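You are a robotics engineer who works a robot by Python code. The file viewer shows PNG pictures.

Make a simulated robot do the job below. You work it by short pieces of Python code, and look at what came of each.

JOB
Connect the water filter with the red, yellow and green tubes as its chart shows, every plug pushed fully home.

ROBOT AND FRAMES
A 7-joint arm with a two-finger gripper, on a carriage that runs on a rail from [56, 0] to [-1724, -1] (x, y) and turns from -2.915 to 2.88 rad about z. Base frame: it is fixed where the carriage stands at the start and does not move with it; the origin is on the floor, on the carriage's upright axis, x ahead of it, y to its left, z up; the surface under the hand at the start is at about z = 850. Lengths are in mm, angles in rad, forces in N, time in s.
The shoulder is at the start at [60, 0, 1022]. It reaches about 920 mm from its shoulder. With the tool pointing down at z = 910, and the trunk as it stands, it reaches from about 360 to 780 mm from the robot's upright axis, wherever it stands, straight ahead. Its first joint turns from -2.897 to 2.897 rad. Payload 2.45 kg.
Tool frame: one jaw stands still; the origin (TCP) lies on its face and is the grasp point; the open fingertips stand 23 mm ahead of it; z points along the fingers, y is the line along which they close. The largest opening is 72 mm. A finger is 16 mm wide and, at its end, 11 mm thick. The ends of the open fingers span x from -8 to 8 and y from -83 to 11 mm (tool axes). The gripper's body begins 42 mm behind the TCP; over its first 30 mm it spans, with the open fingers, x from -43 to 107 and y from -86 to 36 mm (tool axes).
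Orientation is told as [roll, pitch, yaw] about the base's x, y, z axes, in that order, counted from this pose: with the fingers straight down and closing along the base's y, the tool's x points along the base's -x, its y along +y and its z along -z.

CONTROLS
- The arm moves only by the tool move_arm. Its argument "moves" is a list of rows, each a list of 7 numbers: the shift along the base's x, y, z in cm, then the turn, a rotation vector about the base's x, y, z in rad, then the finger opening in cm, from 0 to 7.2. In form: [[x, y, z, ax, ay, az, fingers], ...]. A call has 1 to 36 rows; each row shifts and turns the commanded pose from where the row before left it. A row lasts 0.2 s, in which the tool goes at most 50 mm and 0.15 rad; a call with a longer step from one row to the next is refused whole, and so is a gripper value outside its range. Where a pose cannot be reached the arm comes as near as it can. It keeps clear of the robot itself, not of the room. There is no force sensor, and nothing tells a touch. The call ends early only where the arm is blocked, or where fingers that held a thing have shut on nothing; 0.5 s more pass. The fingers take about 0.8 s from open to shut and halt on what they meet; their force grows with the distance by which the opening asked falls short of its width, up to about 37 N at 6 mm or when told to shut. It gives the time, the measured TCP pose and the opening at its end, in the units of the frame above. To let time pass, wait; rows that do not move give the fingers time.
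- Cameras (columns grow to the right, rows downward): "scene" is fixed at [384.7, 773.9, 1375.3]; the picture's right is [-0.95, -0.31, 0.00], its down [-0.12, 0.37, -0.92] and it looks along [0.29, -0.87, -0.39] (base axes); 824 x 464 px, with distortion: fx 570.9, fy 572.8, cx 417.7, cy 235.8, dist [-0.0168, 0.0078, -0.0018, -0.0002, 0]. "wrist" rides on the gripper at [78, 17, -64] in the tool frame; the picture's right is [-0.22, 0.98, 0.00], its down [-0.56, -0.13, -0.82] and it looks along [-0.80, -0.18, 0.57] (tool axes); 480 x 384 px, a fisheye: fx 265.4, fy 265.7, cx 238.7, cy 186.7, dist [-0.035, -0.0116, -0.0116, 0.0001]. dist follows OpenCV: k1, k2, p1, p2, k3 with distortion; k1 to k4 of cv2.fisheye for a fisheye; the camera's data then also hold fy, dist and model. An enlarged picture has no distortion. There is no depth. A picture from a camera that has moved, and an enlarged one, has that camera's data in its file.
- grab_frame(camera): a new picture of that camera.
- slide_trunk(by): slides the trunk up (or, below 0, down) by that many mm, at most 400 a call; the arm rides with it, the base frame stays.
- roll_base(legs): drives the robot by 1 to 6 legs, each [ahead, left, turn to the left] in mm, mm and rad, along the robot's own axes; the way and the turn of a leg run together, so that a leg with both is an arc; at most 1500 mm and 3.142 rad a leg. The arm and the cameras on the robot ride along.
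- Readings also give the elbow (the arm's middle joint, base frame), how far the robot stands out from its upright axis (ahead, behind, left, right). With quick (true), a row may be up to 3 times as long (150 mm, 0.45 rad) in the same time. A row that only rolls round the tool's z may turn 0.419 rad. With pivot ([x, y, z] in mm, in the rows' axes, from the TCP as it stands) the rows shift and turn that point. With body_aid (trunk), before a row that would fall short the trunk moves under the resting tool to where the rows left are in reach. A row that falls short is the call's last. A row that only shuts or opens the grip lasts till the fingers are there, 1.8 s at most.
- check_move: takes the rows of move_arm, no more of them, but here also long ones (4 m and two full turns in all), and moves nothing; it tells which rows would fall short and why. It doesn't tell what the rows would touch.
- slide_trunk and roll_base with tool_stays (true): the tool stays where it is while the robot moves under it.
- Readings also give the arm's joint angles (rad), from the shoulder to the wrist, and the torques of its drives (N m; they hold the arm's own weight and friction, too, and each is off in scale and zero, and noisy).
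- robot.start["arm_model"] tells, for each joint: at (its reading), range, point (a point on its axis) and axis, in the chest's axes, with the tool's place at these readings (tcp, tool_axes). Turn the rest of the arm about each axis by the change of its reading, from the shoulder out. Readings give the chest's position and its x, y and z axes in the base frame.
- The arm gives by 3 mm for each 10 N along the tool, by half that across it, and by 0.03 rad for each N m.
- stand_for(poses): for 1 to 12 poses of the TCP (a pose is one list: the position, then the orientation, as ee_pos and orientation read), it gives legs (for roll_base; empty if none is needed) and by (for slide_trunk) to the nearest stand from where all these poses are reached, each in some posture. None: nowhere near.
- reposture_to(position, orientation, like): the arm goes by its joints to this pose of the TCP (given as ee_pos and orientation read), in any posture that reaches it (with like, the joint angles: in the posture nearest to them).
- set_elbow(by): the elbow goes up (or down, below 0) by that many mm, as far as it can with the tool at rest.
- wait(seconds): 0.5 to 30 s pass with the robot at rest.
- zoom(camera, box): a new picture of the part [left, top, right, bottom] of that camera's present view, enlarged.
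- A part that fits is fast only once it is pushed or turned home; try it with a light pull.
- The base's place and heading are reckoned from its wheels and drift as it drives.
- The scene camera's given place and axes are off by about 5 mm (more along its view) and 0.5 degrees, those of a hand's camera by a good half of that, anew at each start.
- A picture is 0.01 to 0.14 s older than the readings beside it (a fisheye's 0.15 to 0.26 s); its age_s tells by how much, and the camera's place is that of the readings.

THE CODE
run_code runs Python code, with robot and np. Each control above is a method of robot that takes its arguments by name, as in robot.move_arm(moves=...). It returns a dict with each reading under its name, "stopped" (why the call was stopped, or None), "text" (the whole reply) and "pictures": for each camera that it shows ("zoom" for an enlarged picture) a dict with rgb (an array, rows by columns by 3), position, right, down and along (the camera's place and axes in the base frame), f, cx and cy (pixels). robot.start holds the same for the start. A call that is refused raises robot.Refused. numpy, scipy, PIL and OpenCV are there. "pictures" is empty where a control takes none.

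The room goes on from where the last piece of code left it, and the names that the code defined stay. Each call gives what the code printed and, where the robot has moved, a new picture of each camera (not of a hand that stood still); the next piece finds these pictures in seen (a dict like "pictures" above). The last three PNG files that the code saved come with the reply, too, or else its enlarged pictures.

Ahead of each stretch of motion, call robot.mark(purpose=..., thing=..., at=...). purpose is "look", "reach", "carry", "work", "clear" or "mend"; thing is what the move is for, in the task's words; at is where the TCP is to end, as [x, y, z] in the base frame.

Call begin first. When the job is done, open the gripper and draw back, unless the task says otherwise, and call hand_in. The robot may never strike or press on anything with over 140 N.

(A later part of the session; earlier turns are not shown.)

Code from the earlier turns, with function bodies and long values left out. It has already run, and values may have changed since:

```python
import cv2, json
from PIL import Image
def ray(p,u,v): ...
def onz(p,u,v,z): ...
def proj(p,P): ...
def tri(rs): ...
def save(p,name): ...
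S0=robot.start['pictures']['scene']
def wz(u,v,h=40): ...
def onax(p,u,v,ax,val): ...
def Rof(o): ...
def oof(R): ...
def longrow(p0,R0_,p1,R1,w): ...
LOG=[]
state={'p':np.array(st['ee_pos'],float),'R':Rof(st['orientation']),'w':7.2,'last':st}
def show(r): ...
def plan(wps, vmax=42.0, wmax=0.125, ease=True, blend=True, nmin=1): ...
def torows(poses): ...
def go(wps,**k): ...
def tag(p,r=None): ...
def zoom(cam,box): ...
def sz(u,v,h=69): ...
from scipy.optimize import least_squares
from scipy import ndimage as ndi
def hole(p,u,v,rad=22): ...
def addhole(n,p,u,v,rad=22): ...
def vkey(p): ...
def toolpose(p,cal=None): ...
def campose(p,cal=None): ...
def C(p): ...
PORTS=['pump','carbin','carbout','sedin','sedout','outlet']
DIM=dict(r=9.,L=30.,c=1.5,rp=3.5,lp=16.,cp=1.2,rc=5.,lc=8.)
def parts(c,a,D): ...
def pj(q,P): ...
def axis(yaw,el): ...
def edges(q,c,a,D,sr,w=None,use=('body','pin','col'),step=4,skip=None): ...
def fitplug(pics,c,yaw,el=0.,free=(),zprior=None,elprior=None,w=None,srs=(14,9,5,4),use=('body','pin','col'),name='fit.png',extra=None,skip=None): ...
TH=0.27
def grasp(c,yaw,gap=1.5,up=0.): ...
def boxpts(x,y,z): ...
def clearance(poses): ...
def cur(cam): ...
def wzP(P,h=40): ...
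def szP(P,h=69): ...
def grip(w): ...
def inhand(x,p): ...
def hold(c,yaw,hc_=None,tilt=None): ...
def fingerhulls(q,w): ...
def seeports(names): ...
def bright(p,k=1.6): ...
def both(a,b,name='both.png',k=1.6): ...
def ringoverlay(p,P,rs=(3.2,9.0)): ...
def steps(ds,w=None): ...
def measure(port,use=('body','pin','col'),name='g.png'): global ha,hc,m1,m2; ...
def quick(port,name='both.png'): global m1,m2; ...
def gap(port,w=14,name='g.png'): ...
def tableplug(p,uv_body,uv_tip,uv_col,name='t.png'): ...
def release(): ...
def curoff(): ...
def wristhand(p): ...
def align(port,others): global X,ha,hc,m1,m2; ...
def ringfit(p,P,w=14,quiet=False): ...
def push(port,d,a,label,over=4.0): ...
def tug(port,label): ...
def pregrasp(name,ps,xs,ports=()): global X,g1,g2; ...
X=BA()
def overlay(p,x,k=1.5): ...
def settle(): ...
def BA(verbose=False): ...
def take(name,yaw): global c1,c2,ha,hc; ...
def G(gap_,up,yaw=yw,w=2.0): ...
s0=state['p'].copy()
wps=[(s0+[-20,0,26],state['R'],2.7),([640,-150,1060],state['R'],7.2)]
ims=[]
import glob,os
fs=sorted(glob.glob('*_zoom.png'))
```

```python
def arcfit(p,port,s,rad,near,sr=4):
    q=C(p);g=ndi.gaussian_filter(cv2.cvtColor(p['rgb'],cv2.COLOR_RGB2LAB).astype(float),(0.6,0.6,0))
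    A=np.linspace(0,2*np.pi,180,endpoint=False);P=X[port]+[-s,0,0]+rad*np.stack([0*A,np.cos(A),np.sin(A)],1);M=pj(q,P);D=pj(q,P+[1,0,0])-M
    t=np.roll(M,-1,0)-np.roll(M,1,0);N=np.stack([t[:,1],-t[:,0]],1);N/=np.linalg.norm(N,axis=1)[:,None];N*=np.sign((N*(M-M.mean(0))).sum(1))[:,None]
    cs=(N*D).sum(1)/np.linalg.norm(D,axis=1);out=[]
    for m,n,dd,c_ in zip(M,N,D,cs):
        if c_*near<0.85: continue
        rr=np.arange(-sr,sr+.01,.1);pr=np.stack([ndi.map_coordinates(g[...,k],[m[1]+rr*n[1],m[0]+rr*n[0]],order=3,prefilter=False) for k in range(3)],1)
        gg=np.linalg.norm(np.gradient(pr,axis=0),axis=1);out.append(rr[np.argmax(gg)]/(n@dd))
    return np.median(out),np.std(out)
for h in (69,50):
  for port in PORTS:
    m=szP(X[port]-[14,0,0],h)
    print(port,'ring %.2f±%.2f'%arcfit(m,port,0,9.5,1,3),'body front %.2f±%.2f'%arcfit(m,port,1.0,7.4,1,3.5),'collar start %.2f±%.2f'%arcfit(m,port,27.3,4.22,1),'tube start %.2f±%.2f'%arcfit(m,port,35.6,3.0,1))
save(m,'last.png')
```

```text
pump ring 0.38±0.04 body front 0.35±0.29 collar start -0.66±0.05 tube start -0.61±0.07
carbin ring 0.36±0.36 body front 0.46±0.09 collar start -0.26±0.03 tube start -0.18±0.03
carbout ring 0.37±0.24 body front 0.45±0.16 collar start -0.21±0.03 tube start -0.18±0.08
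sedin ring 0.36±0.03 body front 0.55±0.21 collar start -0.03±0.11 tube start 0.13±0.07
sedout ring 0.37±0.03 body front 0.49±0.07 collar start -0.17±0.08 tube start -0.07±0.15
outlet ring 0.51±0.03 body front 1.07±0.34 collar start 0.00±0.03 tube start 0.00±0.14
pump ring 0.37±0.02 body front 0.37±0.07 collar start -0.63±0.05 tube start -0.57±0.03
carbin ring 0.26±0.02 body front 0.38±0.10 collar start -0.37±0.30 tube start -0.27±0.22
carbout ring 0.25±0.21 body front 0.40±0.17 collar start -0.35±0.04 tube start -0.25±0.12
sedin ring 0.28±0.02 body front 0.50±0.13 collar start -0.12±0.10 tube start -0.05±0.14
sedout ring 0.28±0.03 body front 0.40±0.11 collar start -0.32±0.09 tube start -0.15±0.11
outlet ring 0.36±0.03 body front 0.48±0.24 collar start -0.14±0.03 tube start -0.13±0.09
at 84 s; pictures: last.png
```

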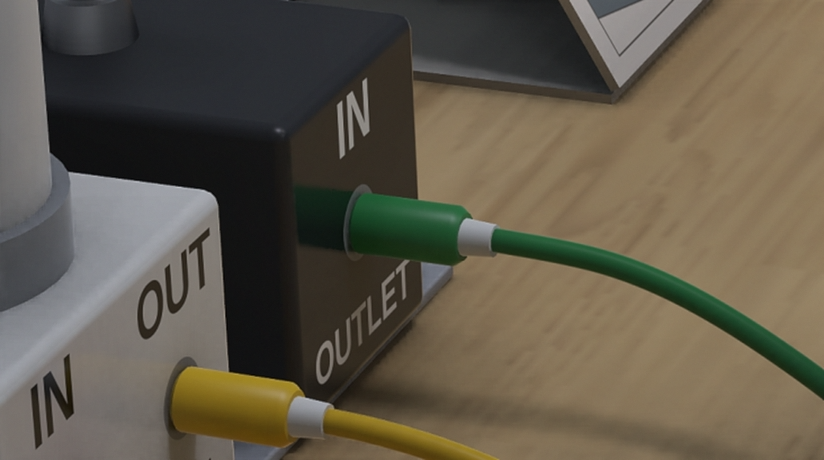

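```python
strips=[]
for port in PORTS:
    m=szP(X[port]-[14,0,0],50);q=C(m);dv=q['position']-X[port];e=np.array([0,dv[1],dv[2]]);e/=np.linalg.norm(e);t=np.cross([1,0,0],e)
    row=[]
    for rad,s0,s1 in((7.4,-4,5),(4.22,23,32)):
        S,A=np.meshgrid(np.linspace(s0,s1,541),np.linspace(-1.1,1.1,130))
        P=X[port]+np.stack([-S,0*S,0*S],-1)+rad*(np.cos(A)[...,None]*e+np.sin(A)[...,None]*t)
        M=pj(q,P.reshape(-1,3)).reshape(S.shape+(2,)).astype(np.float32);im=cv2.remap(bright(m,1.5),M[...,0],M[...,1],cv2.INTER_CUBIC)
        im[58:72,::60]=(0,255,255);row.append(im)
    strips.append(np.hstack(row))
save(np.vstack(strips),'strips.png')
```

```text
at 84 s; pictures: strips.png
```

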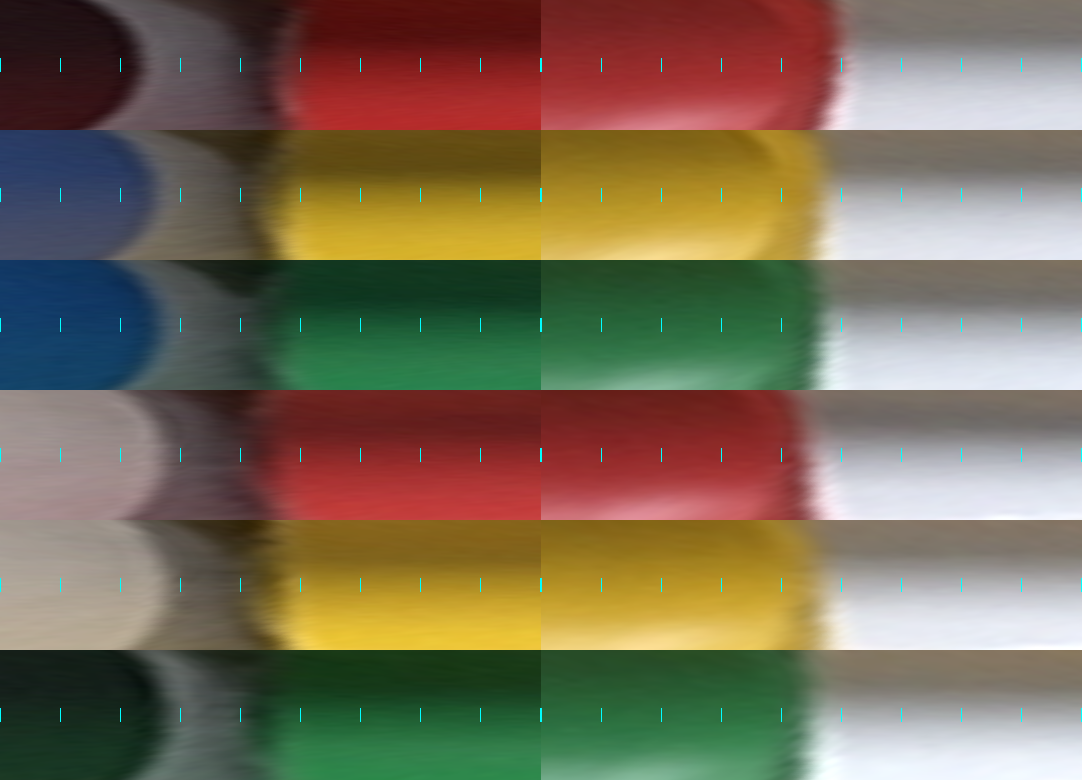

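```python
fr=[(r['time_s'],r['pictures']['scene']['rgb']) for r in LOG if r.get('pictures') and 'scene' in r['pictures']]
print(len(fr),[t for t,_ in fr])
ref=cur('scene')['rgb']
def shift(a,b,u,v,h=6):
    ga=ndi.gaussian_filter(a.astype(float).min(2),.7);gb=ndi.gaussian_filter(b.astype(float).min(2),.7)
    U,V=np.meshgrid(np.arange(-h,h+1)+u,np.arange(-h+2,h-1)+v);A=ndi.map_coordinates(ga,[V,U],order=3).ravel();sb=ndi.spline_filter(gb)
    s=least_squares(lambda z:z[2]*ndi.map_coordinates(sb,[V+z[1],U+z[0]],order=3,prefilter=False).ravel()+z[3]-A,[0,0,1,0],diff_step=None,jac='3-point');return s.x[:2],s.fun.std()
for port,t0 in(('pump',14),('sedin',27),('carbin',40)):
    u,v=proj(C(S0),X[port]-[31.5,0,0])[0];k=(proj(C(S0),X[port]-[32.5,0,0])[0]-[u,v])[0]
    print(port,[(t,round(float(s[0][0]/k),2)) for t,im in fr if t>=t0 for s in [shift(ref,im,u,v)] if s[1]<6])
```

```text
0 []
pump []
sedin []
carbin []
at 84 s; pictures: none, as the robot has not moved
```

```python
def depth(port):
    m=szP(X[port]-[14,0,0],50);a_=arcfit(m,port,27.3,4.22,1);b_=arcfit(m,port,35.6,3.0,1);print(port,'collar start %.2f±%.2f'%a_,'tube start %.2f±%.2f'%b_);return a_[0]
R=Rof([0,-TH,0.0])
robot.mark(purpose='mend',thing='red plug in PUMP OUT, press fully home',at=[800,232,912])
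wps=[([735,190,990],R,3.2),([780,237,950],R,2.7),([793,237,925],R,2.7),([799.5,237,912.8],R,2.7)]
print(clearance(plan(wps[:2],vmax=8,wmax=.03)))
ps=plan(wps[:2],vmax=40)+[(np.array(p,float),R,2.7) for p in ([787,237,937],[793,237,925],[797.5,237,916.5],[799.5,237,912.8])]
r=robot.move_arm(moves=torows(ps));state.update(p=ps[-1][0],R=R,w=2.7,last=r);show(r);settle()
c=X['pump']-[13.6,0,0];m2=wzP(c,50)
x=fitplug([m2],c,0.,w=27,use=('body','col'),srs=(25,15,9,5,4),extra=lambda x:[(x[0]-c[0])/.5,x[3]/.003,x[4]/.003],name='g.png');hq,_=inhand(x,m2)
both(szP(c,50),m2);depth('pump')
```

```text
24.2
stopped None | t 87.9 pos [798.9, 236.6, 912.8] ori [-0.003, -0.273, 0.005] w 26.8
   q [-0.232, 1.073, 0.304, 0.944, -0.747, 1.082, 0.288] tau [-1.21, -31.2, 2.39, -8.47, -0.21, -0.28, -0.1] chest [50.2, 0.2, 1020.8]
stopped None | t 88.4 pos [798.8, 236.6, 912.7] ori [-0.003, -0.273, 0.005] w 26.8
   q [-0.232, 1.073, 0.304, 0.946, -0.747, 1.082, 0.288] tau [-1.44, -32.04, 2.49, -7.75, -0.21, -0.41, -0.06] chest [50.2, 0.2, 1020.7]
plug [806.67 224.32 895.42] yaw 0.001 el -0.000 {} rms 0.68 [131]
in hand [ -2.85 -12.26  18.79] axis [-0.9629, -0.003, 0.2699] tilt 0.273
pump collar start -0.63±0.04 tube start -0.59±0.03
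at 88 s; pictures: scene, wrist, g.png, both.png
```

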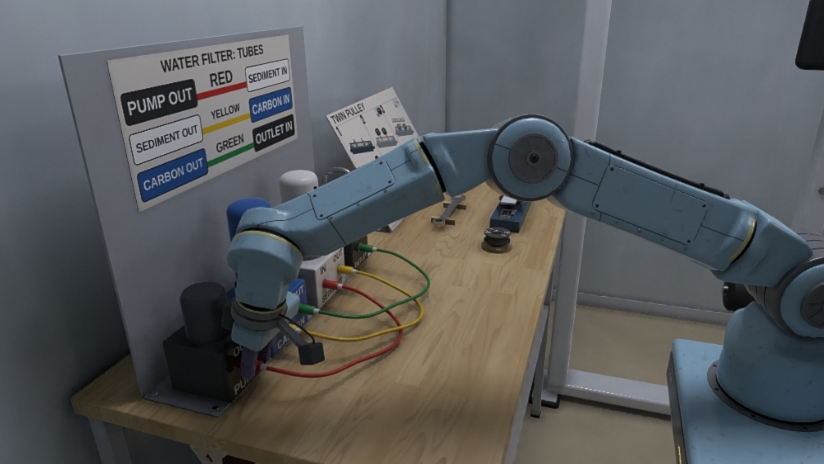

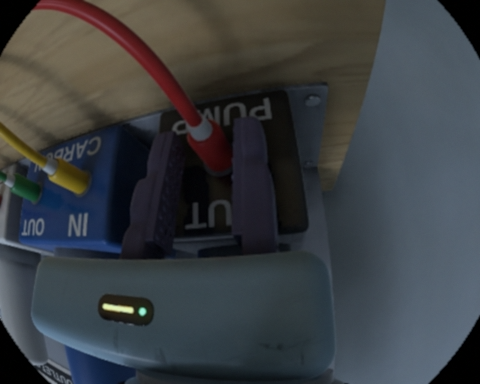

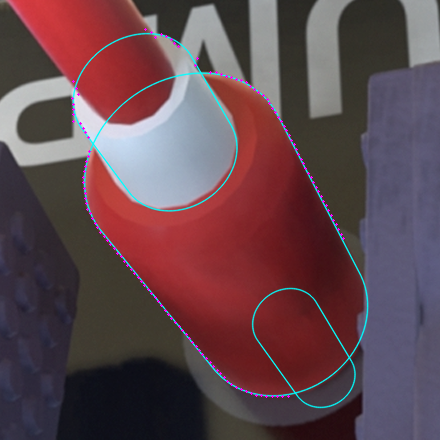

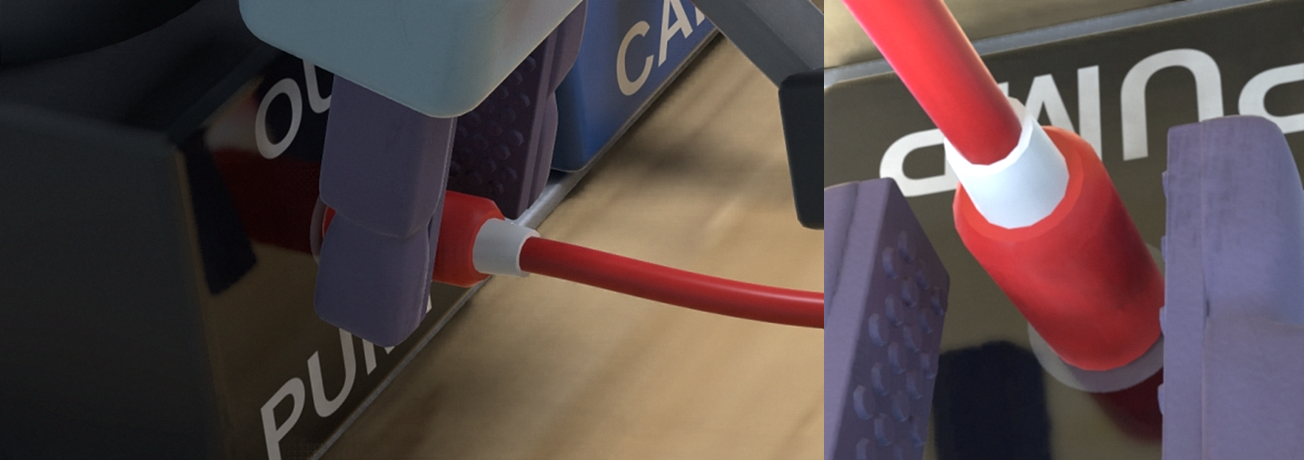

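```python
r=steps([[0,-3.2,-0.4],[0,-1.7,-0.2]],w=2.2)
r=grip(0.0);depth('pump')
r=steps([[2,0,0],[2,0,0],[1.5,0,0]]);depth('pump')
hc=np.array([-2.8,-7.15,18.3]);gap('pump')
```

```text
stopped None | t 89.0 pos [798.3, 231.7, 909.9] ori [-0.001, -0.273, 0.006] w 21.5
   q [-0.223, 1.068, 0.305, 0.962, -0.744, 1.07, 0.288] tau [-0.93, -31.5, 2.79, -7.86, -0.23, -0.45, -0.04] chest [50.2, 0.2, 1020.8]
   cmd [799.5 232.1 912.2] err [-1.2 -0.4 -2.3]
stopped None | t 89.8 pos [798.2, 231.2, 909.9] ori [-0.002, -0.272, -0.004] w 13.7
   q [-0.225, 1.068, 0.302, 0.96, -0.744, 1.072, 0.297] tau [-2.03, -31.38, 2.9, -8.41, -0.17, -0.42, -0.07] chest [50.2, 0.1, 1020.7]
pump collar start -0.75±0.09 tube start -0.71±0.10
stopped None | t 90.7 pos [798.8, 231.5, 910.4] ori [-0.001, -0.257, -0.004] w 13.2
   q [-0.227, 1.082, 0.304, 0.925, -0.742, 1.112, 0.265] tau [0.07, -33.59, 1.7, -13.1, -1.14, -3.08, -0.24] chest [48.8, -0.4, 1022.1]
   cmd [805.  232.1 912.2] err [-6.2 -0.6 -1.8]
pump collar start -0.04±0.04 tube start 0.04±0.02
plug [807.28 224.73 894.95] yaw 0.004 el 0.000 {} rms 0.75 [39]
gap -0.40
at 91 s; pictures: scene, wrist, both.png, g.png
```

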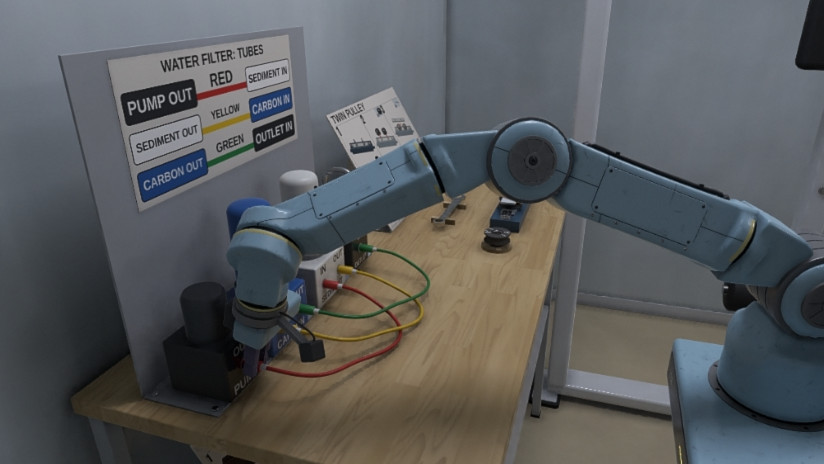

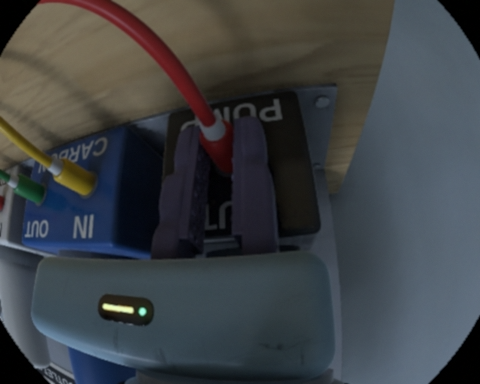

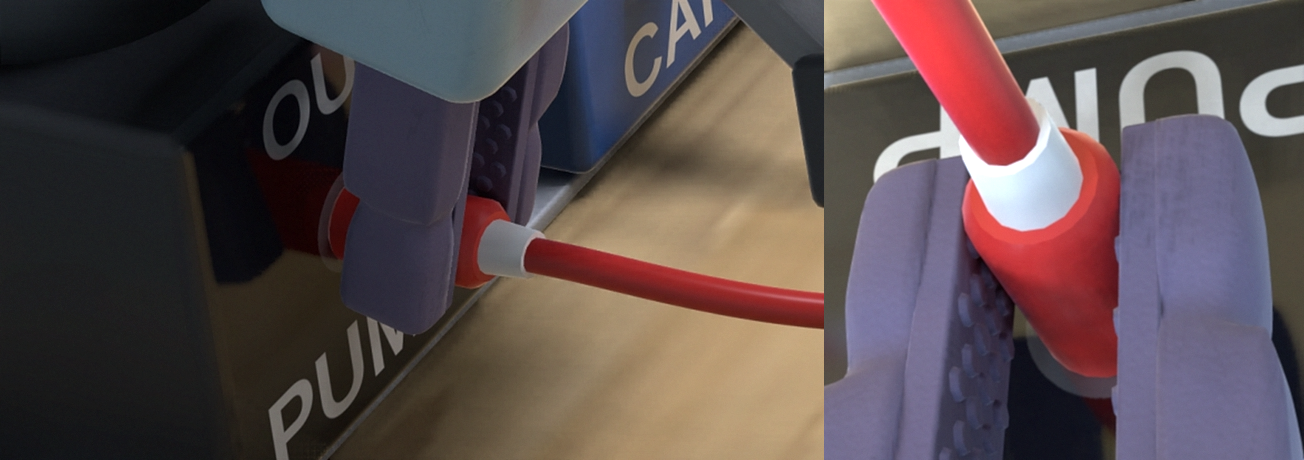

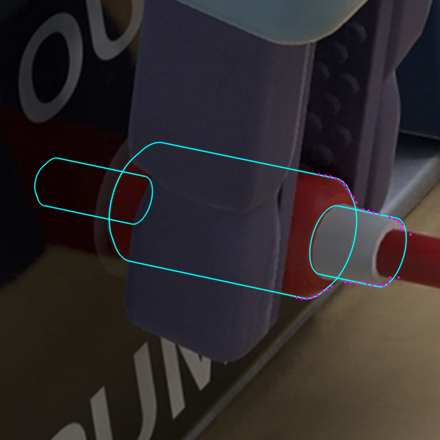

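```python
robot.mark(purpose='work',thing='light pull on red plug in PUMP OUT',at=[798.6,231.5,910.4])
r=steps([[-4,0,0],[-2.1,0,0]]);depth('pump');gap('pump')
```

```text
stopped None | t 91.4 pos [798.6, 231.3, 910.1] ori [0.0, -0.266, 0.002] w 13.2
   q [-0.223, 1.07, 0.304, 0.953, -0.74, 1.082, 0.281] tau [-1.44, -31.89, 2.38, -8.13, -0.35, -0.62, -0.09] chest [49.9, 0.2, 1021.6]
   cmd [798.9 232.1 912.2] err [-0.3 -0.8 -2.1]
pump collar start -0.27±0.07 tube start -0.23±0.08
plug [807.04 224.74 894.93] yaw 0.003 el 0.001 {} rms 0.78 [39]
gap -0.16
at 91 s; pictures: scene, wrist, both.png, g.png
```

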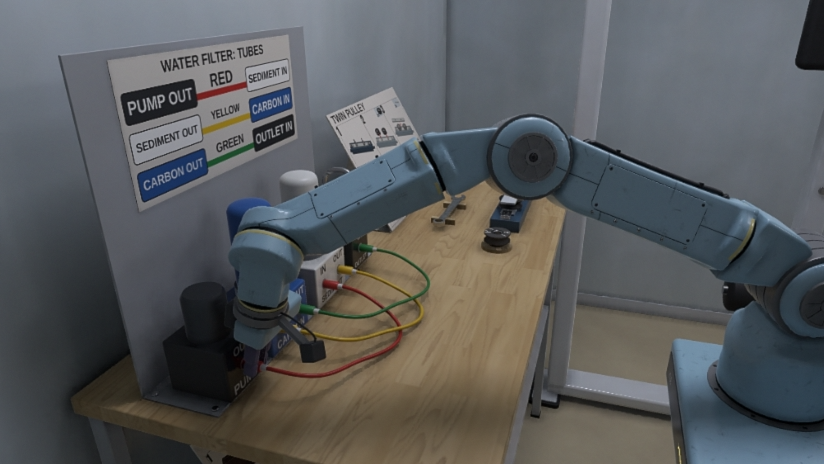

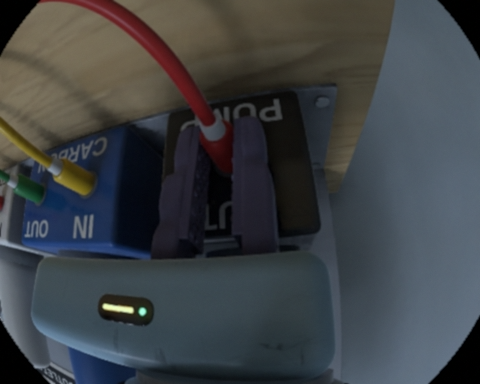

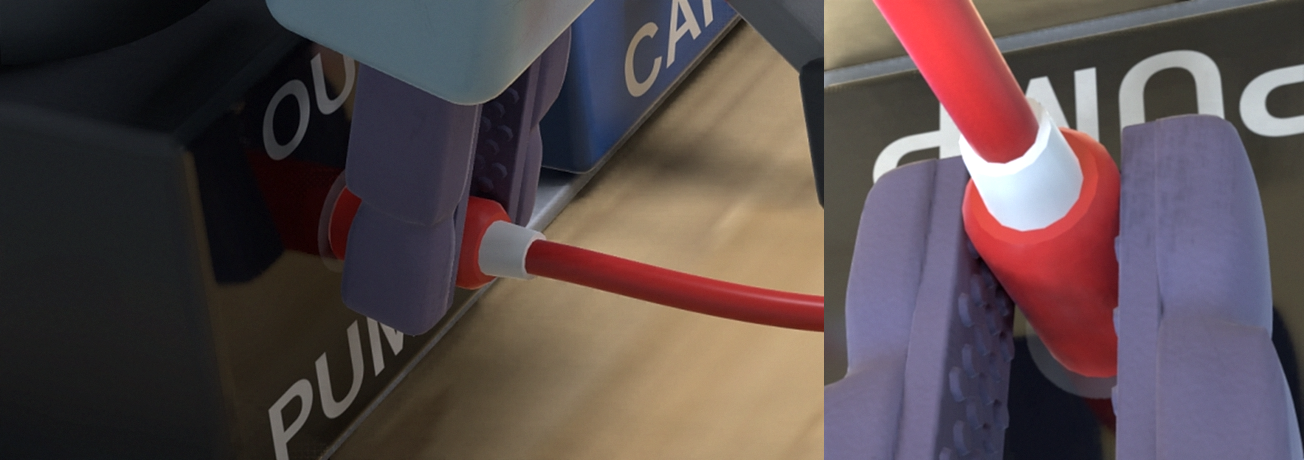

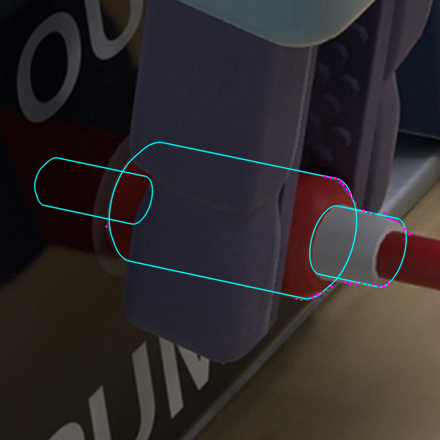

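```python
r=steps([[-1.2,0,0]]);dp=depth('pump')
assert dp>-0.48
r=release()
s0=state['p'].copy()
robot.mark(purpose='clear',thing='water filter and tubes',at=[630,170,1080])
r=go([(s0+[-15,0,28],state['R'],2.7),([630,170,1080],state['R'],7.2)],vmax=32);settle()
for port in PORTS: depth(port)
save(zoom('scene',[150,170,560,420]),'all.png')
```

```text
stopped None | t 91.8 pos [798.4, 231.2, 910.0] ori [0.001, -0.272, 0.002] w 13.2
   q [-0.223, 1.068, 0.304, 0.96, -0.74, 1.072, 0.286] tau [-0.82, -31.26, 2.75, -6.97, -0.03, 0.1, -0.04] chest [50.0, 0.3, 1021.7]
   cmd [797.7 232.1 912.2] err [ 0.7 -0.9 -2.2]
pump collar start -0.44±0.08 tube start -0.30±0.10
stopped None | t 92.6 pos [799.0, 234.4, 912.5] ori [0.001, -0.274, 0.002] w 27.4
   q [-0.229, 1.072, 0.302, 0.948, -0.742, 1.08, 0.283] tau [-1.16, -30.98, 2.26, -8.19, -0.24, -0.32, -0.04] chest [49.6, 0.3, 1021.6]
   cmd [798.9 235.1 912.2] err [ 0.1 -0.7  0.3]
stopped None | t 94.9 pos [630.9, 169.7, 1078.1] ori [-0.002, -0.273, 0.001] w 72.3
   q [-0.061, 0.44, 0.396, 1.66, -0.63, 0.991, 0.351] tau [-1.53, -20.82, 2.06, -8.3, -0.29, -0.3, -0.08] chest [49.7, 0.3, 1021.6]
   rows 9 cmd [ 630.  170. 1080.] err [ 0.9 -0.3 -1.9] rot err mrad [-1.93 -3.    0.46]
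stopped None | t 95.4 pos [631.1, 169.8, 1078.1] ori [-0.002, -0.273, 0.003] w 72.3
   q [-0.063, 0.442, 0.396, 1.658, -0.632, 0.993, 0.351] tau [-1.37, -20.3, 2.1, -8.19, -0.21, -0.36, -0.09] chest [49.6, 0.2, 1021.6]
pump collar start -0.60±0.05 tube start -0.56±0.03
carbin collar start -0.36±0.29 tube start -0.27±0.18
carbout collar start -0.35±0.04 tube start -0.24±0.18
sedin collar start -0.14±0.11 tube start -0.07±0.11
sedout collar start -0.32±0.09 tube start -0.19±0.11
outlet collar start 0.47±0.40 tube start -0.04±0.70
at 95 s; pictures: scene, wrist, all.png
```

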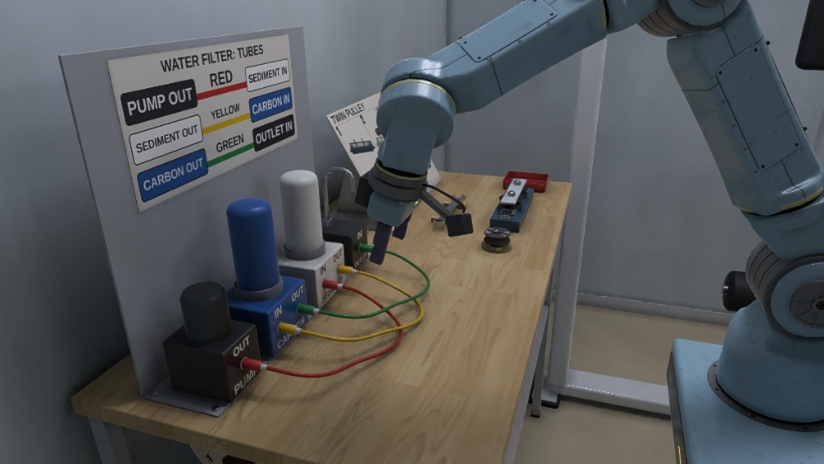

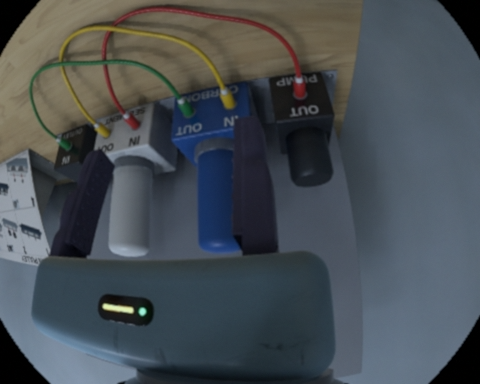

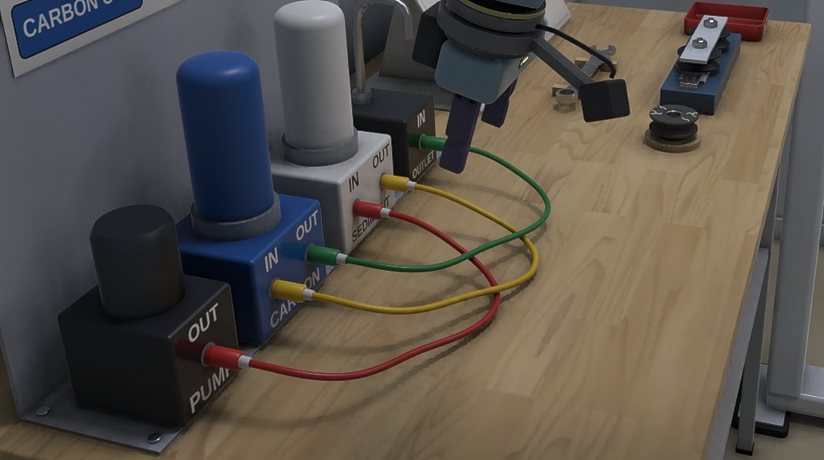

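Request:
hand_in()

```text
Handed in.
```

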